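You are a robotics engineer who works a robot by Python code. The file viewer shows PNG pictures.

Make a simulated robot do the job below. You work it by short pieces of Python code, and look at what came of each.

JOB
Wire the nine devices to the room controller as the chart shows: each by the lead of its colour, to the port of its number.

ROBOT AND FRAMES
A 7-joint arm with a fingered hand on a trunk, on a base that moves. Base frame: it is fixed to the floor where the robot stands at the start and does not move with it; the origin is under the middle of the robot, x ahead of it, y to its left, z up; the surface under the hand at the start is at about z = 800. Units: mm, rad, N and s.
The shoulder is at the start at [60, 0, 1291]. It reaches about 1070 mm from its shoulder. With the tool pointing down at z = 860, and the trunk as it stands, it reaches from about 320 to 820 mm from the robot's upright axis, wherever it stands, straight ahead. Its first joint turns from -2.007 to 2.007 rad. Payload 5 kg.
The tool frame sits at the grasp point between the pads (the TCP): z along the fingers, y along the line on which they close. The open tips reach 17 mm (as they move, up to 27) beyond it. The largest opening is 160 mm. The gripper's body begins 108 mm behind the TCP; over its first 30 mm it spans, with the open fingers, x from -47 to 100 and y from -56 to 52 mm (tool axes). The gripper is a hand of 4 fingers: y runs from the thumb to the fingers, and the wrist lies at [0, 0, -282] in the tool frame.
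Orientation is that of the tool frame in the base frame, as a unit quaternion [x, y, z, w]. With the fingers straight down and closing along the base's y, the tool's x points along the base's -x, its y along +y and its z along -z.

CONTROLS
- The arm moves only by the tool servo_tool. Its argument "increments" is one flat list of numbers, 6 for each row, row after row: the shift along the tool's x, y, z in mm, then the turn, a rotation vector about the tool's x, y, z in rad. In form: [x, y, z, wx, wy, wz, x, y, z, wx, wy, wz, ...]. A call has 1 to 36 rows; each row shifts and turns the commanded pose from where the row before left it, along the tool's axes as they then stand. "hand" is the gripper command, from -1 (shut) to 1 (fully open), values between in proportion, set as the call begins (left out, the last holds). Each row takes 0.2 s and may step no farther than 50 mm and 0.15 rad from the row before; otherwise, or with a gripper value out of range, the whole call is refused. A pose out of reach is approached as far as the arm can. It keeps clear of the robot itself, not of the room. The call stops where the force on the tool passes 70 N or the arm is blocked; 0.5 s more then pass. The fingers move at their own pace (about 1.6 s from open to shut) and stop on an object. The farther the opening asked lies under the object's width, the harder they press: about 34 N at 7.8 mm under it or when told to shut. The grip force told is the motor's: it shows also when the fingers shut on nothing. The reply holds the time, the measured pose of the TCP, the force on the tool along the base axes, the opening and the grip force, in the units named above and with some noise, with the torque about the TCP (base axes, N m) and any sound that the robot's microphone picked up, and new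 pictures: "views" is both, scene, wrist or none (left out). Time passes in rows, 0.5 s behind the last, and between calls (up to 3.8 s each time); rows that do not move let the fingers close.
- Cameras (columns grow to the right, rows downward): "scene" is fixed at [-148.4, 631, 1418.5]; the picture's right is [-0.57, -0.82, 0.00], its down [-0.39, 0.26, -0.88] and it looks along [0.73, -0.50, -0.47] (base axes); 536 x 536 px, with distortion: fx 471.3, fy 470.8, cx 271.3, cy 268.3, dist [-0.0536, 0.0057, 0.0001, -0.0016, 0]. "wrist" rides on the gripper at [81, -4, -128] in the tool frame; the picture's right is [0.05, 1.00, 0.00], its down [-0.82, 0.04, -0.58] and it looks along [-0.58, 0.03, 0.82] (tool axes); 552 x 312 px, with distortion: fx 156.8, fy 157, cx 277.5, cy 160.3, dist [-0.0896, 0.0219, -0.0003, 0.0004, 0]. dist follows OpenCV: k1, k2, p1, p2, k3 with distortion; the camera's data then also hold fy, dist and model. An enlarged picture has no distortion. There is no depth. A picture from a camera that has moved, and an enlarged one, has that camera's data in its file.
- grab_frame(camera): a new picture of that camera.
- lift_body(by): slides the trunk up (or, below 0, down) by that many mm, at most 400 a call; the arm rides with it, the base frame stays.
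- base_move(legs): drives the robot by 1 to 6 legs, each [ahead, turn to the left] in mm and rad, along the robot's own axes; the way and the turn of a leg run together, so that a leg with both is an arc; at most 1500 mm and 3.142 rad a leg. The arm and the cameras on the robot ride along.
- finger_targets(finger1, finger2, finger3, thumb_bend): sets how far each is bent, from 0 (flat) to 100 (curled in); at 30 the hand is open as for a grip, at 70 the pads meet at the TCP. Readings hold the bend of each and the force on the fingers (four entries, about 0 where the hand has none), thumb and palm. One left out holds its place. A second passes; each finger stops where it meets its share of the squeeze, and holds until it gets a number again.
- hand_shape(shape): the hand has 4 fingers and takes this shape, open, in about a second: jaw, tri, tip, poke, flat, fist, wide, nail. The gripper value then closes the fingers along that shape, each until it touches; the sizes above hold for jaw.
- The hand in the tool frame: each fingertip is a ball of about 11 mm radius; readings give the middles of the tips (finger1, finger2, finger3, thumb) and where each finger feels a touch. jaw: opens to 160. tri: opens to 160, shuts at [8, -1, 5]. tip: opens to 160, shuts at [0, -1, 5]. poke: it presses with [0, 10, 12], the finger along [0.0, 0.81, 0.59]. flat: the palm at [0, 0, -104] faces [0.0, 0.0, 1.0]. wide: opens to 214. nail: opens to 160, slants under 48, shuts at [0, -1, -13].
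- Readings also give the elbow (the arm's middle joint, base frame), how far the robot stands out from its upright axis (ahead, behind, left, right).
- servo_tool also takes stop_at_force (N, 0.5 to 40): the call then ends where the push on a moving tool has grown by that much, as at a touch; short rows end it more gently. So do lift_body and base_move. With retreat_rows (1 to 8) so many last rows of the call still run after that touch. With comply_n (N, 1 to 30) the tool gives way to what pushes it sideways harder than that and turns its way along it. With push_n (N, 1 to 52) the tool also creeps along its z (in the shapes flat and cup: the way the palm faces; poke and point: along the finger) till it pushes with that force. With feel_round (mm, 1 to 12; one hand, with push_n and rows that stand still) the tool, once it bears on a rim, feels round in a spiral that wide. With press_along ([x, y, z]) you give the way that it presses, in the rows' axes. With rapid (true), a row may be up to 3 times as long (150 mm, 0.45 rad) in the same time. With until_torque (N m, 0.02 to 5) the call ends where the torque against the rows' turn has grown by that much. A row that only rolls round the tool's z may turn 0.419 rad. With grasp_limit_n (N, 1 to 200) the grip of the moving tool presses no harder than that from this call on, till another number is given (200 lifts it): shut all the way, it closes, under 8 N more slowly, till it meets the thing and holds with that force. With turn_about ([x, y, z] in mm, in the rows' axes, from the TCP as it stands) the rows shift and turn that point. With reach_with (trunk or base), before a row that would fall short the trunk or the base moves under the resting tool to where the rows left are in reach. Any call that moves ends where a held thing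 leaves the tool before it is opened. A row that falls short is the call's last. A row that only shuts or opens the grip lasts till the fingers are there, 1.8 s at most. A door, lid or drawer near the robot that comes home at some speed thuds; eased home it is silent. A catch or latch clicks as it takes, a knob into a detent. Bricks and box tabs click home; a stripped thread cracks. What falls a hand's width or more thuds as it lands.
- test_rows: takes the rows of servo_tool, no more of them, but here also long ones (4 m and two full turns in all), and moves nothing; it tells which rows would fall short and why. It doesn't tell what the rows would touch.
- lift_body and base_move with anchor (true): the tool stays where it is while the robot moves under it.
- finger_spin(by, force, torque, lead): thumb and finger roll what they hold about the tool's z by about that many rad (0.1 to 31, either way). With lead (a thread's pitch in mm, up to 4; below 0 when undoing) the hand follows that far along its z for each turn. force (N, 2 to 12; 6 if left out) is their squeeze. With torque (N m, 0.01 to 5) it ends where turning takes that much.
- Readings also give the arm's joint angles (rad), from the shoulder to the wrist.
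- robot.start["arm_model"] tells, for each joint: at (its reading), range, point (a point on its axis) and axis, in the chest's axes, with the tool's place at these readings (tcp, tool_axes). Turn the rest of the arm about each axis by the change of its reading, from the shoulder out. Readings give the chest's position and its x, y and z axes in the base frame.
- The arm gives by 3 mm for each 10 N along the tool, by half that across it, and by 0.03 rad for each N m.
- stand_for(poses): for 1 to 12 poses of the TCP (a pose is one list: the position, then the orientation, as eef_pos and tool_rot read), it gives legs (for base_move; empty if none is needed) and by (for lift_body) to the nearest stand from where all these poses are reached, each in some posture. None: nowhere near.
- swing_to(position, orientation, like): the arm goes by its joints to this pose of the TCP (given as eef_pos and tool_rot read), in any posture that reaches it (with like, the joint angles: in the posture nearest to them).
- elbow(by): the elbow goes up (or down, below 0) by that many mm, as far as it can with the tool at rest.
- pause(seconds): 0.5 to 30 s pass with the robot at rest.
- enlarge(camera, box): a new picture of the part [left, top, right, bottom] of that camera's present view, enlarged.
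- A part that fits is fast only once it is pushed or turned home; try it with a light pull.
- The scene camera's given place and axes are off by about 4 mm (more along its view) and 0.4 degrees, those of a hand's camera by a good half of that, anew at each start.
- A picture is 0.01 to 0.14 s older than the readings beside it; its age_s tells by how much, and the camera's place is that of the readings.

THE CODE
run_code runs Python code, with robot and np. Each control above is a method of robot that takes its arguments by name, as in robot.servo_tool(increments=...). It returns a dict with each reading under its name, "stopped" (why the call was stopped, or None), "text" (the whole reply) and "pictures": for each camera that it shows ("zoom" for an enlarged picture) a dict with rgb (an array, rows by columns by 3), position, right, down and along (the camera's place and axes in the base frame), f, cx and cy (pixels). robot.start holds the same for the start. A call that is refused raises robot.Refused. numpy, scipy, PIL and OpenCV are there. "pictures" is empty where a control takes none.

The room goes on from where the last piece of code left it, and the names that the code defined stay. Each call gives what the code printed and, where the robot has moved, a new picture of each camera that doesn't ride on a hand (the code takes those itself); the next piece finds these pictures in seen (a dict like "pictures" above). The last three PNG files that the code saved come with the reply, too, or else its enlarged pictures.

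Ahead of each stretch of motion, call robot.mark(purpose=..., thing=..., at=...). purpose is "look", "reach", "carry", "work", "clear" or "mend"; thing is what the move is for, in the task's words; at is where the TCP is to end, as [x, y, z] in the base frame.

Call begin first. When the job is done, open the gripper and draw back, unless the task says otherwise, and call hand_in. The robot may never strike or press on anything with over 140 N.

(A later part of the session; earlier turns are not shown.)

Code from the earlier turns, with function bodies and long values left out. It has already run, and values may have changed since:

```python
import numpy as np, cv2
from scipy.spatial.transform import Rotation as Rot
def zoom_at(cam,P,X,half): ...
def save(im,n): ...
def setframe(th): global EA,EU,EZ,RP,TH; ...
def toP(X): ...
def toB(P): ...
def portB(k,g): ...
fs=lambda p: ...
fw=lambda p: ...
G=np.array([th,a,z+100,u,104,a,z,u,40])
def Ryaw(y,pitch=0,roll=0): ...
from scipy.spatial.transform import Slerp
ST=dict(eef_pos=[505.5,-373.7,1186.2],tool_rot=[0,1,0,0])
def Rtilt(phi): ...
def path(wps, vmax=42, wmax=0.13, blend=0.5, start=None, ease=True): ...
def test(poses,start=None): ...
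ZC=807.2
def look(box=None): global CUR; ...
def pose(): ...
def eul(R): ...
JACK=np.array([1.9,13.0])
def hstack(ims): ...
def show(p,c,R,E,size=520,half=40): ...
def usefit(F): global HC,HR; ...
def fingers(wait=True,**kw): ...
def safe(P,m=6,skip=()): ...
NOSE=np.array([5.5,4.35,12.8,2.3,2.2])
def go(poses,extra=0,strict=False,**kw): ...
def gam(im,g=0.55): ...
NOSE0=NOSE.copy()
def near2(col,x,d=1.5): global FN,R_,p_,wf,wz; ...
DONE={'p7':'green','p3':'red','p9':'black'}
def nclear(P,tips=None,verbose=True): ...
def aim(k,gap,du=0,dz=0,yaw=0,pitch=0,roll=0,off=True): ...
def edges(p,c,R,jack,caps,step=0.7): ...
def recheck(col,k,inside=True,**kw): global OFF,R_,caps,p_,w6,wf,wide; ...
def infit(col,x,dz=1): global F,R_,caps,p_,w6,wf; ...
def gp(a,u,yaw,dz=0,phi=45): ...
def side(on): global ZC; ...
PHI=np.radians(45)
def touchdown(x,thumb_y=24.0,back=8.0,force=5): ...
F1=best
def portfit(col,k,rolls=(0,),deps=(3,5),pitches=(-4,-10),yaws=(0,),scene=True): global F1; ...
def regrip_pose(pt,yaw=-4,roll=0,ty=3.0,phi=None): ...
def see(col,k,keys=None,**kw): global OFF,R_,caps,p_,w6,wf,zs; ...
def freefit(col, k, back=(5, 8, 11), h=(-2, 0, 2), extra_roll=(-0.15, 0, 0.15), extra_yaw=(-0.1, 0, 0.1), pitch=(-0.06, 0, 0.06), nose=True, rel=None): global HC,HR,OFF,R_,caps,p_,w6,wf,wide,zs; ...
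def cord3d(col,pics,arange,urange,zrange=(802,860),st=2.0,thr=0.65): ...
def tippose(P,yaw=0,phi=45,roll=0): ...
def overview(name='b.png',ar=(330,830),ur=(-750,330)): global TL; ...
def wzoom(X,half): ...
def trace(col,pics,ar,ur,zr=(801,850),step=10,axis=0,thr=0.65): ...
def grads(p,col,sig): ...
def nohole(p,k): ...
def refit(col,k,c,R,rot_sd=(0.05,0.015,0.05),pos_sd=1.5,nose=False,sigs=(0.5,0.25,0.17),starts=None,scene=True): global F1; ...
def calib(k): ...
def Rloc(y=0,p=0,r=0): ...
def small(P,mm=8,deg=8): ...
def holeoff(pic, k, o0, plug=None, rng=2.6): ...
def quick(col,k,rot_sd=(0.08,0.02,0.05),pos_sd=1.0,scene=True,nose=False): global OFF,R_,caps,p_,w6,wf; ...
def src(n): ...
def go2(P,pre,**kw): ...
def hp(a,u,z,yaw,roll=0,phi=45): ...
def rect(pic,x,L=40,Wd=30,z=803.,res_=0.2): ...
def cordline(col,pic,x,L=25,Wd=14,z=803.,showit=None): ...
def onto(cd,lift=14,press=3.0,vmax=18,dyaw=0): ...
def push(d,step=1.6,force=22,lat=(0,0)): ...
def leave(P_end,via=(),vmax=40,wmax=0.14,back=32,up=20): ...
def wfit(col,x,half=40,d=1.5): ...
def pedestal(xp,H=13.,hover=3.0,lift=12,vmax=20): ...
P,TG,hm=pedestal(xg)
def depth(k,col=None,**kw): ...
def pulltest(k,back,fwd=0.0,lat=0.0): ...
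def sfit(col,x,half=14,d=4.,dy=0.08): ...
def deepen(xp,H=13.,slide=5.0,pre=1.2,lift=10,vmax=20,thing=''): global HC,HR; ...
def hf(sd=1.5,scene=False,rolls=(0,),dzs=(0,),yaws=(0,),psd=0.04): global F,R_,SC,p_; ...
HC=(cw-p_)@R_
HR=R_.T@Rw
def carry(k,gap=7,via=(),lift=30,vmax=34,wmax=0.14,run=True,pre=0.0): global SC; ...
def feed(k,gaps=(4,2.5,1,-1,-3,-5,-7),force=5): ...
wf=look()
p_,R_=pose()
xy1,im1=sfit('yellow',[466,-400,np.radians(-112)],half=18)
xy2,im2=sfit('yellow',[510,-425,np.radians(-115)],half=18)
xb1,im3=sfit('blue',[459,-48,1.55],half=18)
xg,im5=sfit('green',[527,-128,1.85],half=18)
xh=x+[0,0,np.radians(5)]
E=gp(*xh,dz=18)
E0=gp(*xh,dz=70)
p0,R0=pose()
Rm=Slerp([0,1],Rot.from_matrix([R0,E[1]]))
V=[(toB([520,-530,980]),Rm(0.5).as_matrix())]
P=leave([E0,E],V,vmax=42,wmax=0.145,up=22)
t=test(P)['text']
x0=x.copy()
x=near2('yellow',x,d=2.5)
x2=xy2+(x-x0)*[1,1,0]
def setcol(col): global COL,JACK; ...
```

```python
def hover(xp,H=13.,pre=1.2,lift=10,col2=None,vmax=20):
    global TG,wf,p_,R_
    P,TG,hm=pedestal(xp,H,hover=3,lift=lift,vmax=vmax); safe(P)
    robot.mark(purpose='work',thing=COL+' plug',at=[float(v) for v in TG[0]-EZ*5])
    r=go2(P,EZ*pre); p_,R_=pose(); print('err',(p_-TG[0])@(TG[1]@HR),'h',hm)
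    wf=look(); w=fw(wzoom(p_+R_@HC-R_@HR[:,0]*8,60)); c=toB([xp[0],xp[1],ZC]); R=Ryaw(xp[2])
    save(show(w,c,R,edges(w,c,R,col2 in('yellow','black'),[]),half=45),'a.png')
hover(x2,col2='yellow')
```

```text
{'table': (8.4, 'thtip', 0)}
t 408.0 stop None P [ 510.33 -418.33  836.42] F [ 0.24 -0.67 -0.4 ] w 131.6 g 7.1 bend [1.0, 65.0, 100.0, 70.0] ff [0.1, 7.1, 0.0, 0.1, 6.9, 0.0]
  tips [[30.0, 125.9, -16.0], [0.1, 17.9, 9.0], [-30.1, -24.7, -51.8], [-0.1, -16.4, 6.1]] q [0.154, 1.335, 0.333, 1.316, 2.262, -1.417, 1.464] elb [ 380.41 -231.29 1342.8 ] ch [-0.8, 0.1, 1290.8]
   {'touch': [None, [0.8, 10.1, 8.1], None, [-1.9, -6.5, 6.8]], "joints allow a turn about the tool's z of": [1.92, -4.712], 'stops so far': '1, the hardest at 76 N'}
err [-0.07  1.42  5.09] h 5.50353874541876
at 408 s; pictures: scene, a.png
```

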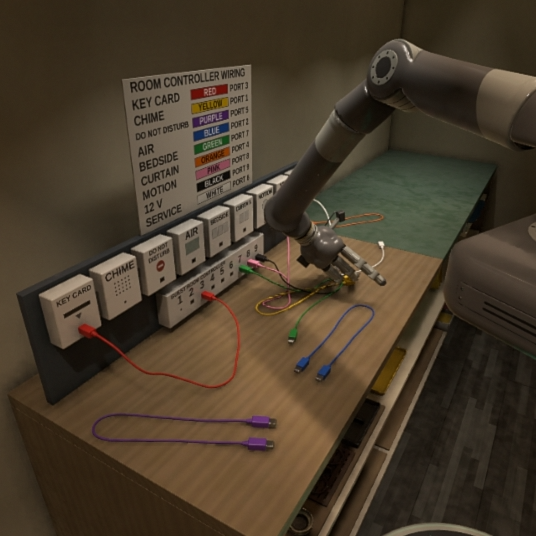

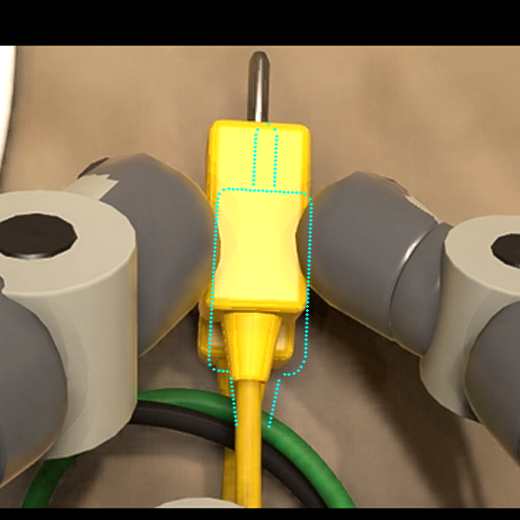

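```python
def press(total,lat=0.,H=13.,fwd=0.):
    global HC,HR
    p0,R0=pose(); Rp=R0@HR; L=Rp[:,1]*lat+Rp[:,0]*fwd; L[2]=0
    r=go([(p0+L*k-EZ*d,R0) for d,k in((total-7,0.8),(total-4.5,1),(total-2,1),(total,1))]); p_,R_=pose()
    c=p_+R_@HC; c[2]=ZC+H+0.2; HC=(c-p_)@R_; HR=R_.T@Ryaw(np.radians(eul(R_@HR)[0]))
    f,t=np.array(ST['fingertips'][1]),np.array(ST['fingertips'][3]); print('pads',(f-HC)@HR,(t-HC)@HR); return r
r=press(10.2,lat=0.5)
```

```text
t 409.1 stop None P [ 511.8  -419.62  825.  ] F [0.46 1.44 2.  ] w 131.0 g 5.6 bend [1.0, 67.0, 100.0, 70.0] ff [0.0, 4.8, 0.1, 0.0, 4.8, 0.0]
  tips [[30.0, 125.9, -16.0], [-0.5, 14.5, 8.3], [-30.1, -24.7, -51.8], [-0.1, -16.4, 6.1]] q [0.148, 1.36, 0.328, 1.293, 2.255, -1.408, 1.464] elb [ 381.02 -230.47 1334.4 ] ch [-1.2, 0.1, 1290.8]
   {'touch': [None, [-0.1, 10.1, 8.6], None, [0.3, -6.0, 5.8]], "joints allow a turn about the tool's z of": [1.92, -4.712], 'stops so far': '1, the hardest at 76 N'}
pads [ -4.02 -12.59  -2.28] [-5.82 18.28 -0.32]
at 409 s; pictures: scene
```

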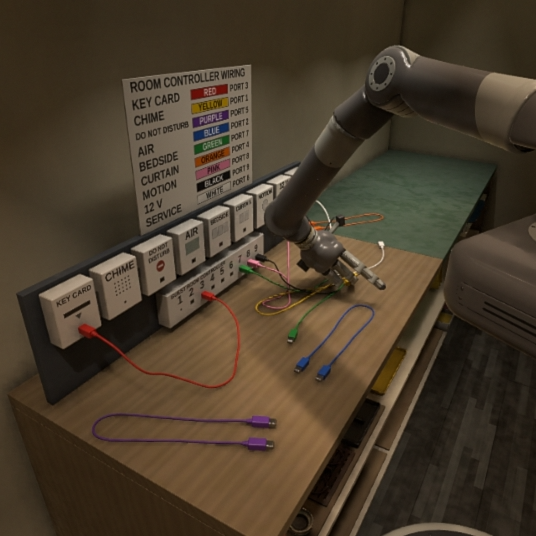

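```python
p0,R0=pose(); r=go([(p0+EZ*6,R0),(p0+EZ*14,R0)])
r=fingers(finger2=75,thumb_bend=72,wait=False); hf(rolls=(0,.12),yaws=(0,.12),dzs=(-1,1),scene=False)
```

```text
t 410.2 stop None P [ 511.38 -417.47  838.71] F [-0.44 -0.46  1.  ] w 130.2 g 4.3 bend [1.0, 68.0, 100.0, 70.0] ff [0.1, 4.4, 0.0, 0.1, 4.3, 0.0]
  tips [[30.0, 125.9, -16.0], [0.1, 13.8, 8.8], [-30.1, -24.7, -51.8], [0.2, -14.9, 5.6]] q [0.168, 1.33, 0.353, 1.326, 2.25, -1.428, 1.475] elb [ 374.11 -239.05 1346.2 ] ch [-0.7, 0.3, 1291.1]
   {'touch': [None, [-0.2, 8.9, 6.9], None, [0.0, -6.9, 5.7]], "joints allow a turn about the tool's z of": [1.92, -4.712], 'stops so far': '1, the hardest at 76 N'}
t 411.0 stop None P [ 511.21 -417.59  838.73] F [0.13 0.05 0.  ] w 117.9 g 14.4 bend [1.0, 63.0, 100.0, 74.0] ff [0.0, 14.5, 0.1, 0.1, 14.5, 0.1]
  tips [[30.0, 125.9, -16.0], [-0.3, 21.7, 10.1], [-30.1, -24.7, -51.8], [-0.8, -2.9, -2.1]] q [0.166, 1.332, 0.351, 1.325, 2.25, -1.429, 1.475] elb [ 378.87 -236.2  1345.3 ] ch [-0.8, 0.0, 1291.3]
   {'mean force': [0.18, 0.08, 0.05], 'touch': [None, [0.0, 18.6, 8.0], None, [1.8, 2.2, 2.6]], 'stops so far': '1, the hardest at 76 N'}
plug [ 499.57 -420.66  835.9 ] ypr [-106.77   -1.95   16.06] off [0. 0. 0.] [104] [0.94]
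tips in plug frame: finger [ -6.39 -13.22  -0.82] thumb [-7.24 14.22  0.09]
rel to hand [17.57 -1.94 15.71]
at 411 s; pictures: scene, a.png
```

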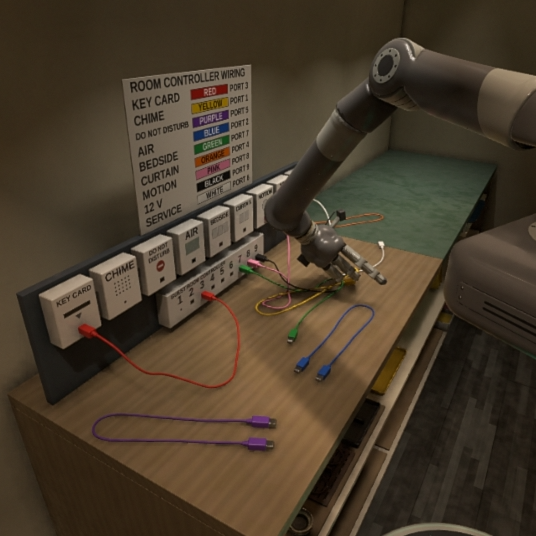

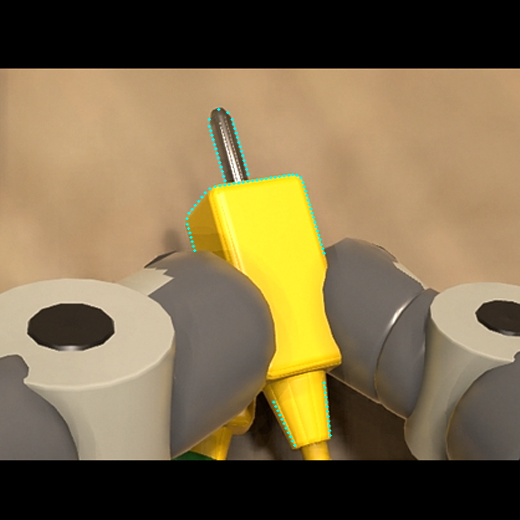

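```python
p0,R0=pose(); E1=hp(510,95,930,25,-8,50); E=hp(500,350,965,45,-8,52)
Rm=Slerp([0,1],Rot.from_matrix([R0,E1[1]]))
P=safe(path([(toB([500,-380,900]),Rm(0.1).as_matrix()),E1],vmax=42,wmax=0.145)); P2=safe(path([E],start=E1,vmax=25,ease=False)); t=test(P+P2)['text']; assert t.startswith('every')
robot.mark(purpose='work',thing='yellow lead',at=[float(v) for v in E[0]])
go(P); SC=robot.grab_frame(camera='scene')['pictures']['scene']
z=zoom_at('scene',SC,toB([580,-320,810]),60); wf=look(); p_,R_=pose(); save(hstack([gam(z['rgb'],0.7),wzoom(p_+R_@HC,52)['rgb']]),'a.png')
```

```text
{'table': (34.8, 'f2tip', 0)}
{}
31 every row is in reach
fingertips at the last pose, as now bent (base frame): [[419.0, 489.0, 1023.0], [327.0, 524.0, 969.0], [259.0, 477.0, 977.0], [300.0, 524.0, 973.0]]
t 415.7 stop None P [506.3   89.98 935.46] F [-0.04 -0.09 -0.1 ] w 116.7 g 15.3 bend [1.0, 62.0, 100.0, 74.0] ff [0.0, 15.5, 0.0, 0.1, 15.3, 0.0]
  tips [[30.0, 125.9, -16.0], [0.3, 24.7, 9.5], [-30.1, -24.7, -51.8], [0.3, -1.6, -0.3]] q [-0.288, 0.929, 0.298, 2.541, 0.298, -1.346, 1.429] elb [ 383.    -67.82 1491.2 ] ch [-0.9, 0.2, 1290.4]
   {'touch': [None, [0.6, 19.5, 8.9], None, [0.3, 5.1, 2.5]], "joints allow a turn about the tool's z of": [2.967, -4.538], 'stops so far': '1, the hardest at 76 N'}
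at 416 s; pictures: scene, a.png
```

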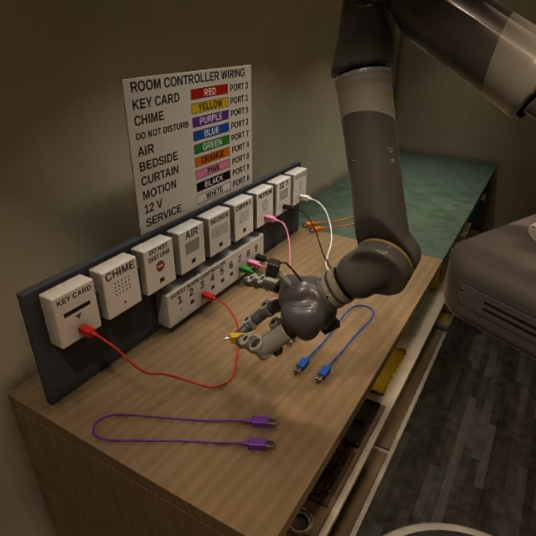

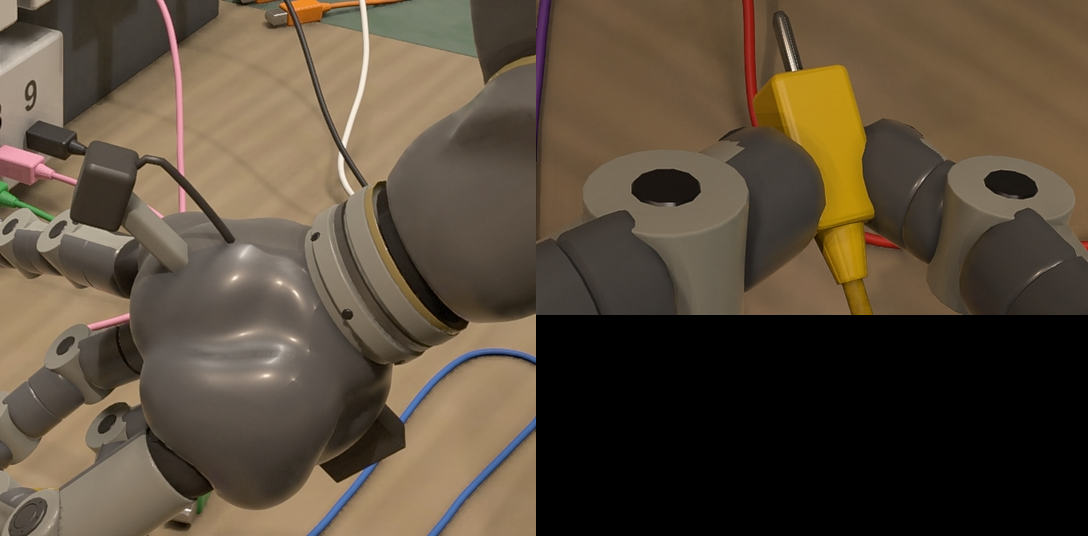

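```python
E=hp(530,350,985,60,-8,52); P=safe(path([E],vmax=25,ease=False)); assert test(P)['text'].startswith('every')
r=go(P,stop_at_force=2.0); SC=robot.grab_frame(camera='scene')['pictures']['scene']
z=zoom_at('scene',SC,toB([600,-290,810]),60); wf=look(); p_,R_=pose(); save(hstack([gam(z['rgb'],0.7),wzoom(p_+R_@HC,52)['rgb']]),'a.png')
```

```text
{}
11 every row is in reach
fingertips at the last pose, as now bent (base frame): [[452.0, 536.0, 1040.0], [357.0, 547.0, 987.0], [301.0, 484.0, 994.0], [331.0, 541.0, 989.0]]
t 427.2 stop None P [530.41 347.26 990.87] F [-0.23  0.44  0.3 ] w 116.6 g 15.6 bend [1.0, 62.0, 100.0, 74.0] ff [0.0, 15.6, 0.0, 0.0, 15.6, 0.1]
  tips [[30.0, 125.9, -16.0], [0.3, 24.7, 9.5], [-30.1, -24.7, -51.8], [0.3, -1.6, -0.3]] q [-0.546, 0.824, 0.438, 2.225, -0.119, -0.763, 1.269] elb [ 357.97   24.1  1527.2 ] ch [-0.8, 0.3, 1290.8]
   {'touch': [None, [-0.1, 19.9, 7.9], None, [0.2, 4.5, 1.0]], "joints allow a turn about the tool's z of": [3.665, -4.538], 'stops so far': '1, the hardest at 76 N'}
at 428 s; pictures: scene, a.png
```

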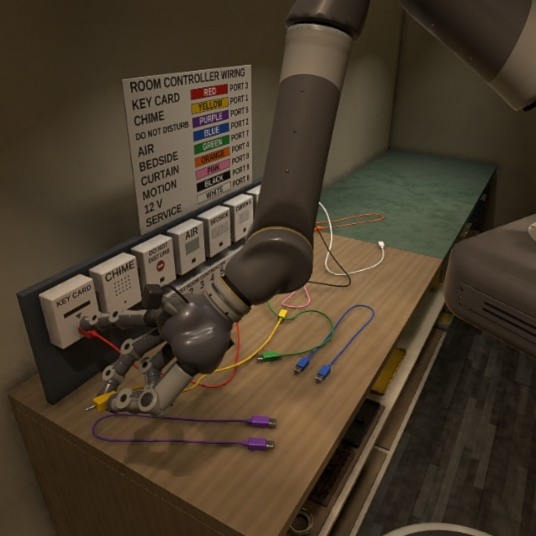

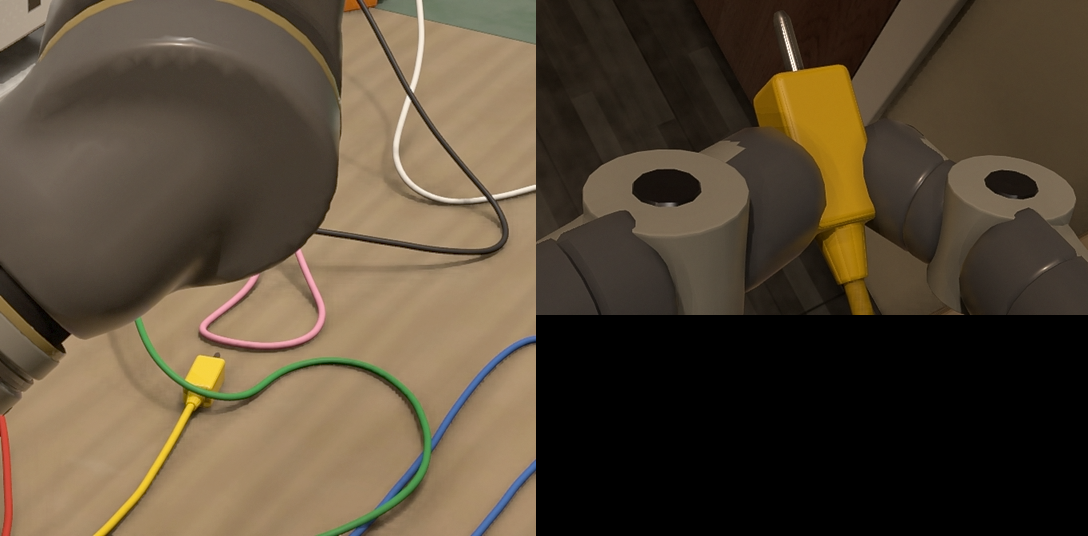

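```python
SC=robot.grab_frame(camera='scene')['pictures']['scene']; wf=look(); p_,R_=pose(); print(toP(p_),ST['time'],ST['finger forces'])
z=zoom_at('scene',SC,toB([575,-160,810]),24); save(gam(z['rgb'],0.7),'a.png'); overview()
```

```text
[530.54 347.15 990.75] 427.2 [0.0, 15.6, 0.0, 0.0, 15.6, 0.1]
at 428 s; pictures: a.png, b.png
```

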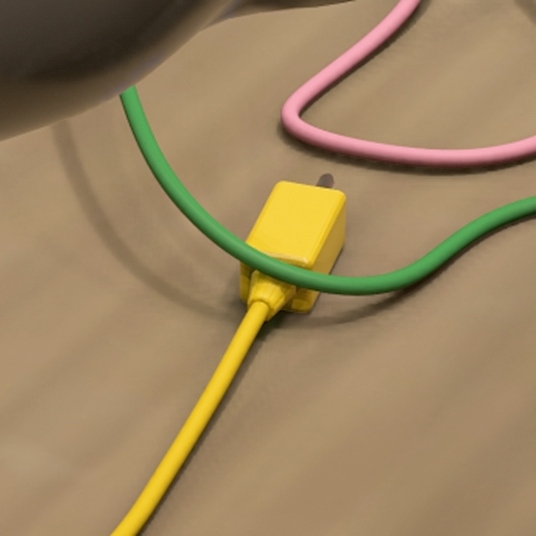

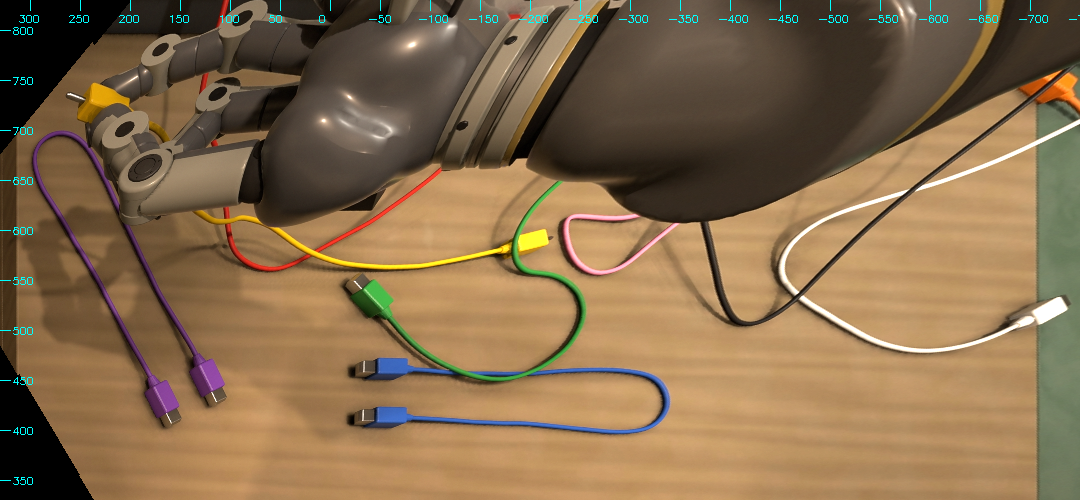

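```python
E=hp(540,435,975,66,-8,52); P=safe(path([E],vmax=25,ease=False)); assert test(P)['text'].startswith('every')
robot.mark(purpose='work',thing='yellow lead',at=[float(v) for v in E[0]])
r=go(P,stop_at_force=2.0); SC=robot.grab_frame(camera='scene')['pictures']['scene']
z=zoom_at('scene',SC,toB([575,-130,810]),50); save(gam(z['rgb'],0.7),'a.png')
```

```text
{}
4 every row is in reach
fingertips at the last pose, as now bent (base frame): [[423.0, 629.0, 1027.0], [327.0, 629.0, 974.0], [278.0, 561.0, 982.0], [302.0, 621.0, 977.0]]
t 431.9 stop None P [538.31 431.85 975.86] F [0.53 0.19 0.2 ] w 116.4 g 16.0 bend [1.0, 62.0, 100.0, 74.0] ff [0.1, 15.4, 0.0, 0.0, 15.6, 0.0]
  tips [[30.0, 125.9, -16.0], [0.3, 24.7, 9.5], [-30.1, -24.7, -51.8], [0.3, -1.6, -0.3]] q [-0.668, 0.915, 0.452, 2.032, -0.162, -0.627, 1.229] elb [ 372.02   61.92 1498.4 ] ch [-0.9, 0.2, 1290.5]
   {'touch': [None, [0.4, 20.3, 7.7], None, [0.0, 4.5, 1.8]], "joints allow a turn about the tool's z of": [3.665, -4.189], 'stops so far': '1, the hardest at 76 N'}
at 432 s; pictures: scene, a.png
```

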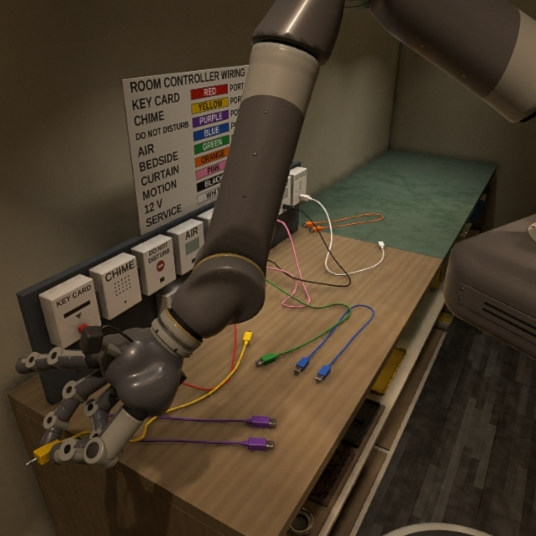

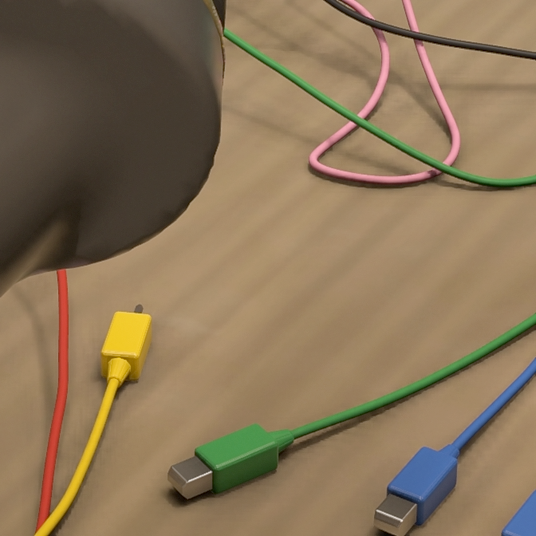

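```python
hf(sd=0.8)
A=aim('CHIME',7); p0,R0=pose(); Rm=Slerp([0,1],Rot.from_matrix([R0,A[1]]))
P=safe(path([(toB([570,230,960]),Rm(0.6).as_matrix()),(A[0]-EA*70,Rm(0.95).as_matrix()),(A[0]-EA*16,A[1]),A],vmax=38,wmax=0.145),m=5); assert test(P)['text'].startswith('every'); print(nclear(aim('CHIME',-14)))
robot.mark(purpose='carry',thing='yellow plug to CHIME',at=[float(v) for v in A[0]])
r=go(P); SC=robot.grab_frame(camera='scene')['pictures']['scene']
recheck('yellow','CHIME',inside=False,scene=False)
```

```text
plug [551.41 437.21 975.8 ] ypr [83.46 -5.91  7.61] off [0. 0. 0.] [105] [0.94]
tips in plug frame: finger [ -7.38 -14.03   0.51] thumb [-6.3  13.97 -0.95]
rel to hand [16.61 -1.64 17.22]
{'dev': (28.1, 'thtip', 12)}
13 every row is in reach
fingertips at the last pose, as now bent (base frame): [[621.0, 314.0, 1014.0], [609.0, 399.0, 946.0], [536.0, 441.0, 950.0], [598.0, 423.0, 945.0]]
{'KEY': (5.9, 'tmid')}
t 435.2 stop None P [716.72 124.39 946.69] F [ 0.27  0.1  -0.3 ] w 116.4 g 15.0 bend [1.0, 62.0, 100.0, 74.0] ff [0.1, 15.5, 0.0, 0.0, 15.5, 0.1]
  tips [[30.0, 125.9, -16.0], [0.3, 24.7, 9.5], [-30.1, -24.7, -51.8], [0.3, -1.6, -0.3]] q [-0.878, 1.007, 0.096, 1.7, 1.665, -0.942, 0.845] elb [ 366.45  123.79 1464.4 ] ch [-1.0, 0.3, 1290.9]
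   {'touch': [None, [-0.7, 20.5, 8.5], None, [-0.3, 5.4, 2.4]], "joints allow a turn about the tool's z of": [2.094, -3.84], 'stops so far': '1, the hardest at 76 N'}
holes [('CHIME', np.float64(1.12)), ('DND', np.float64(1.04))] off [ 2.15  0.37 -0.87] res [-0.   -0.27 -0.    0.16]
predicted [-8.25 -1.8   0.99] [ 0.27  0.17 -0.12]
ypr [ 0.28  0.19 -0.86] [106] [0.98] tip [-8.27 -1.57  1.42]
tips in plug frame: finger [ -7.36 -14.26  -0.12] thumb [-6.27 13.77 -1.22]
at 435 s; pictures: scene, a.png
```

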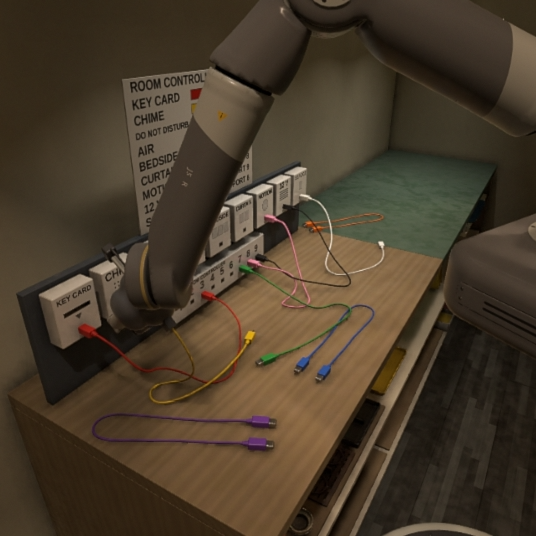

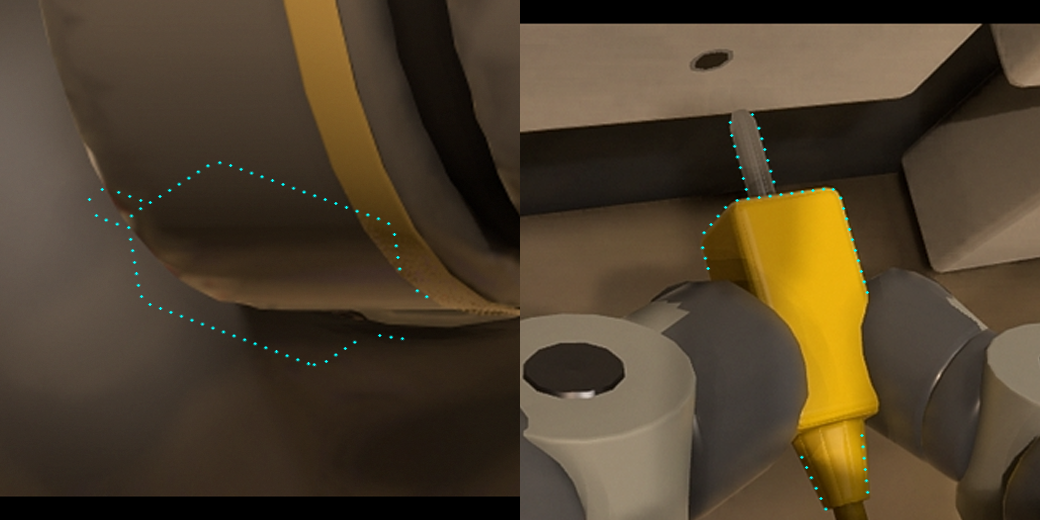

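```python
HC0,HR0=HC.copy(),HR.copy(); usefit(F1); HC=(HC+HC0)/2; HR=Slerp([0,1],Rot.from_matrix([HR0,HR]))(0.5).as_matrix()
for ro in(0,8,14): print(ro,nclear(aim('CHIME',-14,roll=ro)))
RO=8
robot.mark(purpose='work',thing='yellow plug into CHIME',at=[float(v) for v in aim('CHIME',-14,roll=RO)[0]])
r=go(safe([aim('CHIME',5,roll=RO*0.6),aim('CHIME',3,roll=RO),aim('CHIME',1.5,roll=RO)],m=3),extra=1)
d=quick('yellow','CHIME',scene=False)
```

```text
0 {'KEY': (8.3, 'tmid')}
8 {}
14 {}
{'dev': (25.0, 'thtip', 2)}
t 436.2 stop None P [724.98 126.74 945.68] F [-0.27  0.13 -0.3 ] w 116.4 g 15.6 bend [1.0, 62.0, 100.0, 74.0] ff [0.0, 15.5, 0.0, 0.0, 15.4, 0.0]
  tips [[30.0, 125.9, -16.0], [0.3, 24.7, 9.5], [-30.1, -24.7, -51.8], [0.3, -1.6, -0.3]] q [-0.817, 0.972, 0.115, 1.73, 1.55, -0.81, 0.923] elb [ 369.73  102.13 1474.8 ] ch [-0.8, 0.2, 1290.9]
   {'touch': [None, [-0.2, 19.9, 8.4], None, [-0.4, 5.0, 1.8]], "joints allow a turn about the tool's z of": [2.094, -3.84], 'stops so far': '1, the hardest at 76 N'}
hole edges 24.2 off [ 2.12  1.03 -1.11]
ypr [-0.29  0.23  7.05] [102] [0.99] tip [-0.27  1.05 -1.52]
tips in plug frame: finger [ -7.2  -14.31  -0.38] thumb [-6.18 13.73 -1.22]
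at 436 s; pictures: scene, a.png, h.png
```

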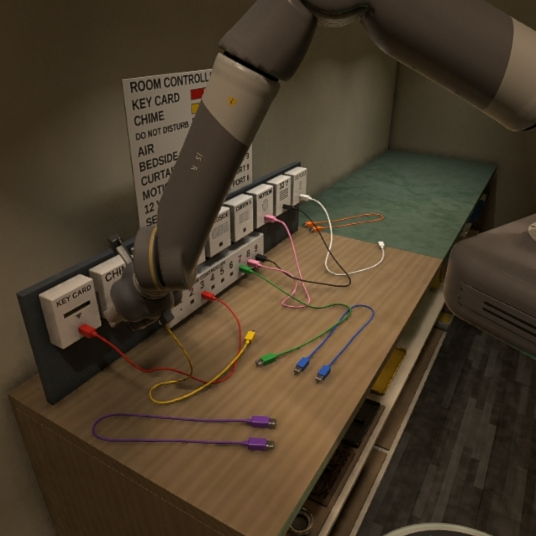

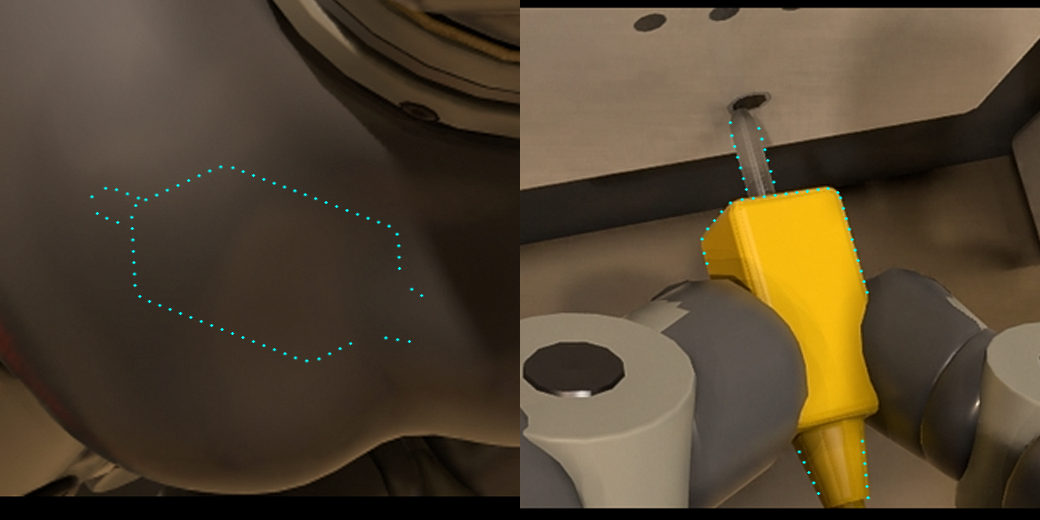

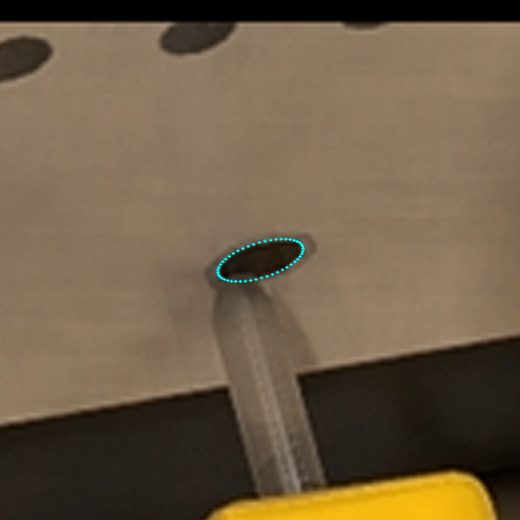

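```python
p0,R0=pose(); L=-EU*0.9+EZ*1.3
r=go([(p0+L,R0)]+[(p0+L+EA*d,R0) for d in(0.8,2,3.5,5,7)],stop_at_force=4)
d=quick('yellow','CHIME',scene=False)
```

```text
t 437.7 stop None P [730.68 126.26 947.05] F [-3.31  0.01  1.1 ] w 115.7 g 15.3 bend [1.0, 62.0, 100.0, 74.0] ff [0.0, 15.5, 0.1, 0.1, 15.0, 0.0]
  tips [[30.0, 125.9, -16.0], [0.3, 24.7, 9.5], [-30.1, -24.7, -51.8], [0.6, -0.8, -0.9]] q [-0.813, 0.977, 0.115, 1.712, 1.56, -0.805, 0.901] elb [ 372.95  100.5  1475.1 ] ch [-1.2, 0.1, 1290.9]
   {'touch': [None, [0.1, 19.1, 8.2], None, [0.5, 4.7, 2.2]], "joints allow a turn about the tool's z of": [2.094, -3.84], 'stops so far': '1, the hardest at 76 N'}
hole edges 5.2 off [ 1.52  0.88 -1.3 ]
ypr [-0.47 -0.02  7.51] [89] [1.02] tip [5.02 0.15 0.31]
tips in plug frame: finger [ -6.74 -14.04  -0.59] thumb [-6.22 13.5  -0.85]
at 438 s; pictures: scene, a.png, h.png
```

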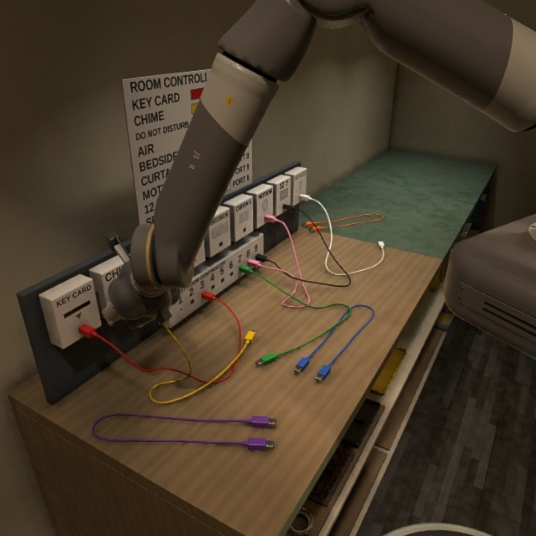

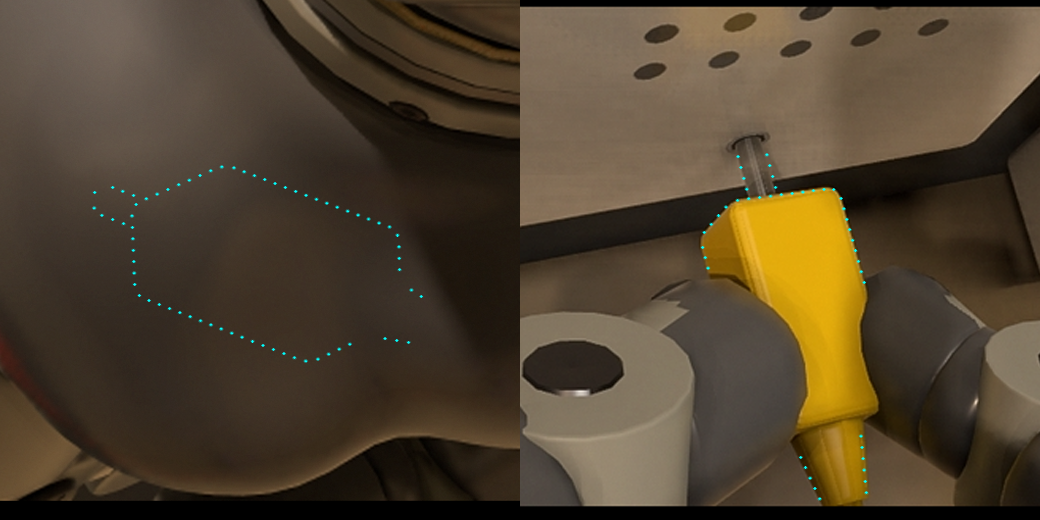

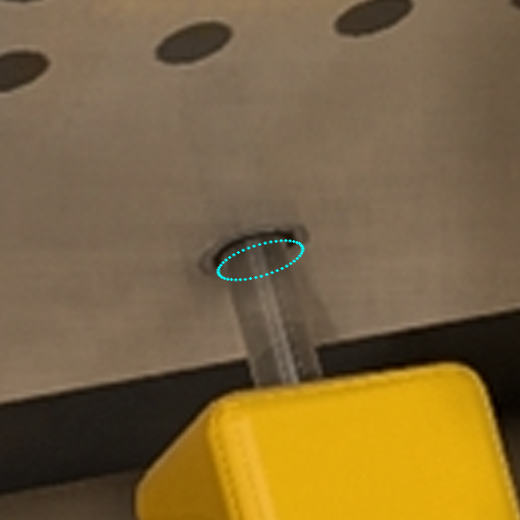

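```python
p0,R0=pose(); r=go([(p0+EA*d+EU*min(d,9)*0.12+EZ*min(d,3)*0.1,R0) for d in(2.2,4.4,6.6,8.8,10.5,12,13)],extra=1)
d=depth('CHIME',rolls=(8,),deps=(10,12,14))
```

```text
t 439.3 stop None P [741.44 128.47 947.65] F [-9.64 -0.76 -1.5 ] w 115.0 g 14.0 bend [1.0, 61.0, 100.0, 73.0] ff [0.0, 15.0, 0.0, 0.0, 14.1, 0.0]
  tips [[30.0, 125.9, -16.0], [-0.8, 25.1, 9.8], [-30.1, -24.7, -51.8], [0.1, 0.4, -1.3]] q [-0.806, 0.991, 0.119, 1.672, 1.59, -0.798, 0.853] elb [ 373.44  102.26 1468.8 ] ch [-1.6, -0.2, 1290.9]
   {'touch': [None, [0.2, 20.9, 7.6], None, [-0.2, 5.8, 4.1]], "joints allow a turn about the tool's z of": [2.094, -3.84], 'heard': 'snap', 'stops so far': '1, the hardest at 76 N'}
holes [('DND', np.float64(1.09))] off [ 0.84  0.39 -0.14] res [-0. -0.]
ypr [-0.22 -0.11  8.38] tip [13.46  0.26  0.18] [1.08] [55]
tips in plug frame: finger [ -6.62 -12.68   0.23] thumb [-6.08 14.41  0.69]
at 439 s; pictures: scene, a.png
```

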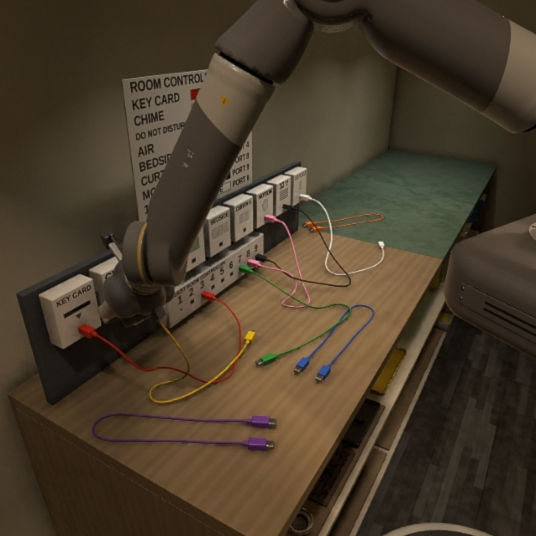

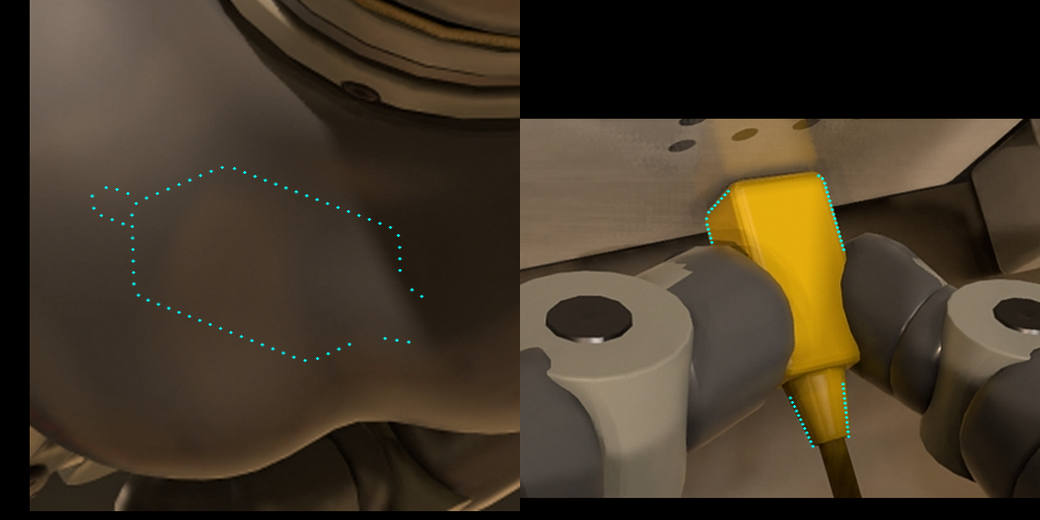

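```python
p0,R0=pose(); r=go([(p0+EA*d,R0) for d in(1.0,-3,-5.6,-7)],extra=2); f=toP(np.array(r['mean force'])); print(f)
d=depth('CHIME',rolls=(8,),deps=(12,14),yaws=(0,))
if d[0]>13 and f[0]>2 and 'heard' not in r:
    robot.mark(purpose='clear',thing='yellow plug at CHIME',at=[float(v) for v in p0-EA*60])
    r=fingers(finger2=57,thumb_bend=68,wait=False); DONE['CHIME']='yellow'
SC=robot.grab_frame(camera='scene')['pictures']['scene']; overview()
```

```text
t 440.6 stop None P [740.4  127.12 947.95] F [ 3.36  1.73 -0.1 ] w 115.6 g 14.2 bend [1.0, 62.0, 100.0, 73.0] ff [0.1, 14.1, 0.1, 0.1, 14.1, 0.1]
  tips [[30.0, 125.9, -16.0], [-0.8, 25.1, 9.8], [-30.1, -24.7, -51.8], [-0.7, -0.2, -0.1]] q [-0.808, 0.984, 0.115, 1.688, 1.567, -0.798, 0.876] elb [ 373.69   99.27 1471.7 ] ch [0.3, 0.6, 1290.2]
   {'mean force': [2.56, 1.29, -0.22], 'touch': [None, [0.0, 20.1, 7.9], None, [0.1, 6.8, 2.0]], "joints allow a turn about the tool's z of": [2.094, -3.84], 'stops so far': '1, the hardest at 76 N'}
[ 2.87  0.08 -0.22]
holes [('DND', np.float64(1.09))] off [ 0.7   0.59 -0.35] res [-0. -0.]
ypr [-0.19  1.9   8.78] tip [13.23  0.15  0.05] [1.13] [58]
tips in plug frame: finger [ -7.33 -13.87  -0.56] thumb [-6.65 13.26 -1.78]
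t 441.9 stop None P [737.77 127.54 947.49] F [-0.65  1.19 -0.3 ] w 125.8 g 0.1 bend [1.0, 56.0, 100.0, 71.0] ff [0.1, 0.1, 0.0, 0.1, 0.1, 0.0]
  tips [[30.0, 125.9, -16.0], [-0.1, 37.0, 7.8], [-30.1, -24.7, -51.8], [0.9, -9.1, 2.5]] q [-0.81, 0.984, 0.115, 1.689, 1.569, -0.799, 0.876] elb [ 373.69   99.27 1471.7 ] ch [-0.2, 0.5, 1290.2]
   {'mean force': [0.07, 0.06, -0.07], 'stops so far': '1, the hardest at 76 N'}
at 442 s; pictures: scene, a.png, b.png
```

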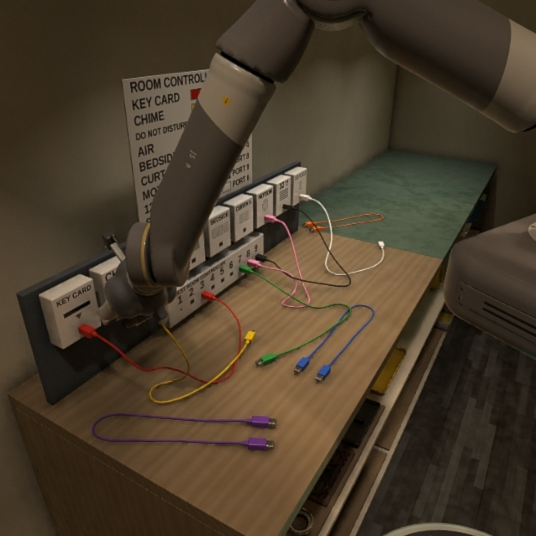

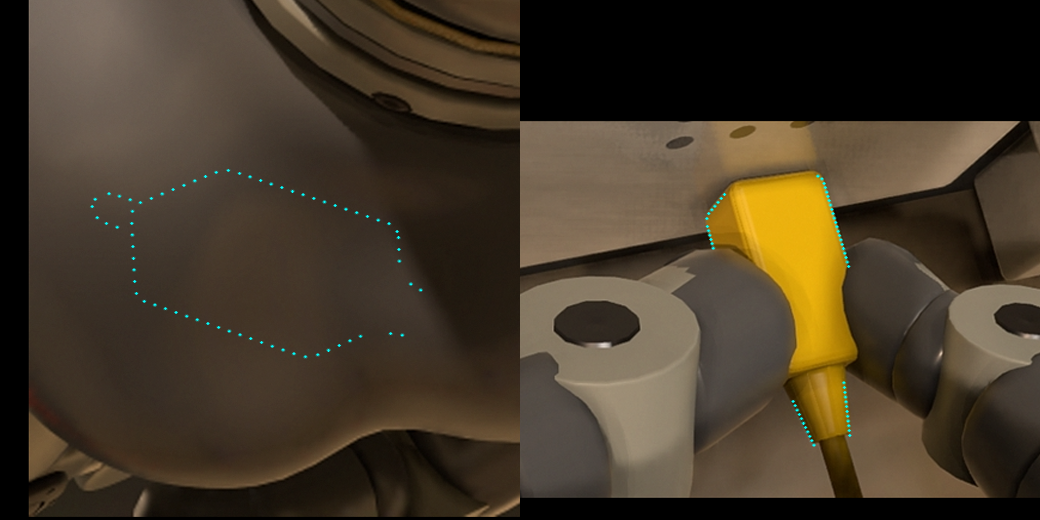

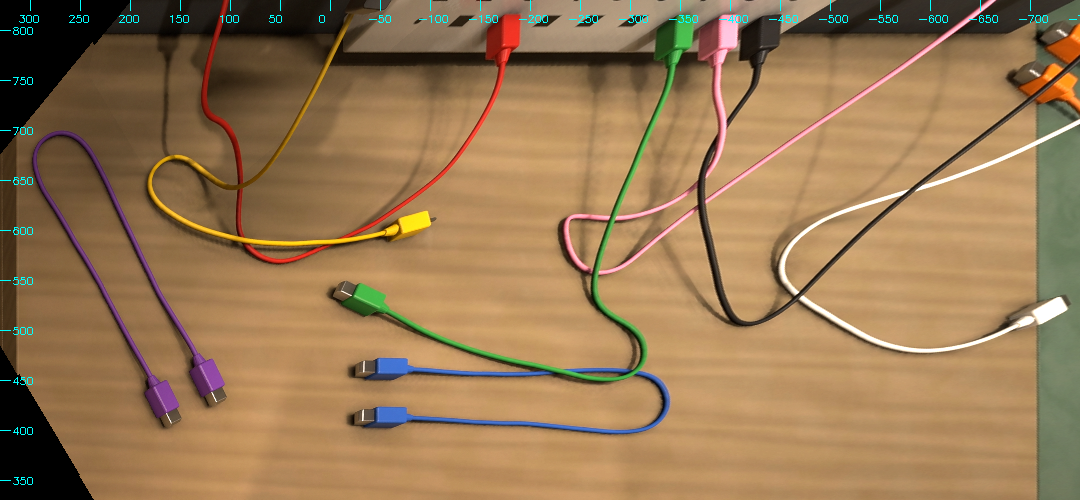

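```python
setcol('white')
def gripsim(k,yaw,roll,s,h,tips,depth_=12.8,pitch=0):
    f,t=np.array(tips[1]),np.array(tips[3]); hr=Rtilt(PHI).T@Rloc(*np.radians([yaw,pitch,roll])); hc=(f+t)/2-hr@[s,0.5,h]
    R=Ryaw(0)@hr.T; c=portB(k,G)+EA*(depth_-12.8-15); return nclear((c-R@hc,R),tips)
T_sk=[[30,126,-16],[0.1,24.5,10],[-30,-25,-52],[0.4,0.1,-3.5]]; T_k=[[30,126,-16],[0.1,23.3,8.8],[-30,-25,-52],[0.1,-9.2,0.9]]; T_sq=[[30,126,-16],[-0.3,19.6,7.3],[-30,-25,-52],[-0.7,-14,5.2]]
for nm,a,T in(('skew',(16.5,19),T_sk),('key',(14,10.6),T_k),('square',(-1,0),T_sq)):
    for s in(-5,-8,-11):
        print(nm,s,[gripsim('p6',*a,s,h,T) for h in(0,3)])
xw,im=sfit('white',[513.2,-696.2,np.radians(-62)],d=1.5)
z=fs(zoom_at('scene',SC,toB([430,-320,803]),30)); save(rect(z,[430,-325,0],50,50)[0],'a.png')
cu=cordline('blue',z,[430,-335,0],L=14,Wd=14)
```

```text
skew -5 [{'p7': (4.5, 'flink'), 'p3': (14.7, 'tmid')}, {'p7': (5.7, 'flink')}]
skew -8 [{'p7': (5.0, 'flink')}, {'p7': (5.9, 'flink')}]
skew -11 [{'p7': (5.8, 'flink')}, {'p7': (6.4, 'flink')}]
key -5 [{'p7': (0.5, 'flink')}, {'p7': (1.8, 'flink')}]
key -8 [{'p7': (1.4, 'flink')}, {'p7': (2.4, 'flink')}]
key -11 [{'p7': (2.6, 'flink')}, {'p7': (3.3, 'flink')}]
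square -5 [{'p7': (-5.6, 'flink')}, {'p7': (-3.2, 'flink')}]
square -8 [{'p7': (-4.9, 'flink')}, {'p7': (-3.0, 'flink')}]
square -11 [{'p7': (-3.6, 'fdipB')}, {'p7': (-2.1, 'flink')}]
white [ 513.17 -696.16   -1.08] -62.1 [119] [0.71]
cord blue [ 429.9  -336.85   -0.24] yaw -13.5 n 23 s -13.599999999999902 -0.39999999999994884 width 6.2
at 442 s; pictures: a.png
```

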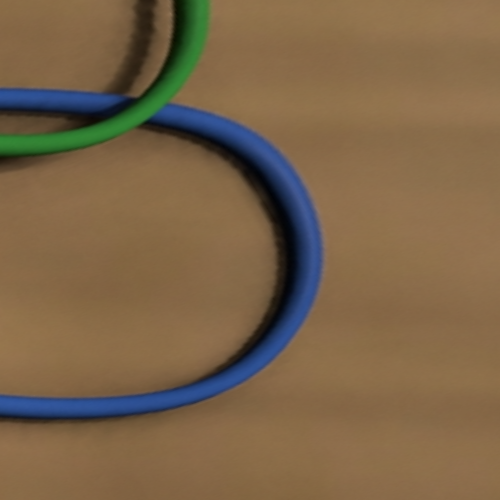

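```python
x=xw.copy(); E=gp(*x,dz=16); E0=gp(*x,dz=70); p0,R0=pose(); Rm=Slerp([0,1],Rot.from_matrix([R0,E[1]]))
V=[(toB([560,-60,1000]),Rm(0.25).as_matrix()),(toB([490,-520,970]),Rm(0.8).as_matrix())]
P=leave([E0,E],V,vmax=46,up=24); safe(P[1:]); assert test(P)['text'].startswith('every')
robot.mark(purpose='reach',thing='white plug',at=[float(v) for v in E[0]])
r=go(P); r=fingers(finger2=64,thumb_bend=63.5,wait=False)
x=near2('white',x,d=2.5)
```

```text
{'table': (15.2, 'f2tip', 22)}
24 every row is in reach
fingertips at the last pose, as now bent (base frame): [[685.0, -508.0, 862.0], [735.0, -434.0, 824.0], [721.0, -347.0, 845.0], [760.0, -395.0, 827.0]]
t 447.1 stop None P [ 507.9  -683.71  828.88] F [0.39 0.59 0.5 ] w 132.2 g 0.1 bend [1.0, 56.0, 100.0, 68.0] ff [0.0, 0.0, 0.0, 0.0, 0.0, 0.0]
  tips [[30.0, 125.9, -16.0], [0.1, 38.3, 6.5], [-30.1, -24.7, -51.8], [-0.2, -16.5, 4.3]] q [0.38, 1.302, -0.143, 1.354, 0.253, -0.318, 1.737] elb [ 309.92 -313.16 1355.3 ] ch [-0.9, 0.2, 1289.4]
   {"joints allow a turn about the tool's z of": [2.967, -4.014], 'stops so far': '1, the hardest at 76 N'}
t 447.9 stop None P [ 507.73 -683.04  828.87] F [0.22 0.01 0.2 ] w 141.6 g 0.1 bend [1.0, 64.0, 100.0, 63.0] ff [0.0, 0.1, 0.1, 0.0, 0.0, 0.0]
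  tips [[30.0, 125.9, -16.0], [0.0, 21.9, 6.2], [-30.1, -24.7, -51.8], [-0.9, -27.0, 3.5]] q [0.38, 1.302, -0.143, 1.356, 0.255, -0.319, 1.738] elb [ 309.22 -313.94 1354.6 ] ch [-1.0, 0.3, 1289.4]
   {'mean force': [0.03, -0.09, 0.32], 'stops so far': '1, the hardest at 76 N'}
white [ 511.59 -696.06   -1.08] 807.696573796845 [193] [1.05] tips in plug frame: finger [ -9.05 -19.1   16.66] thumb [-11.34  29.8   18.18]
at 448 s; pictures: scene, a.png
```

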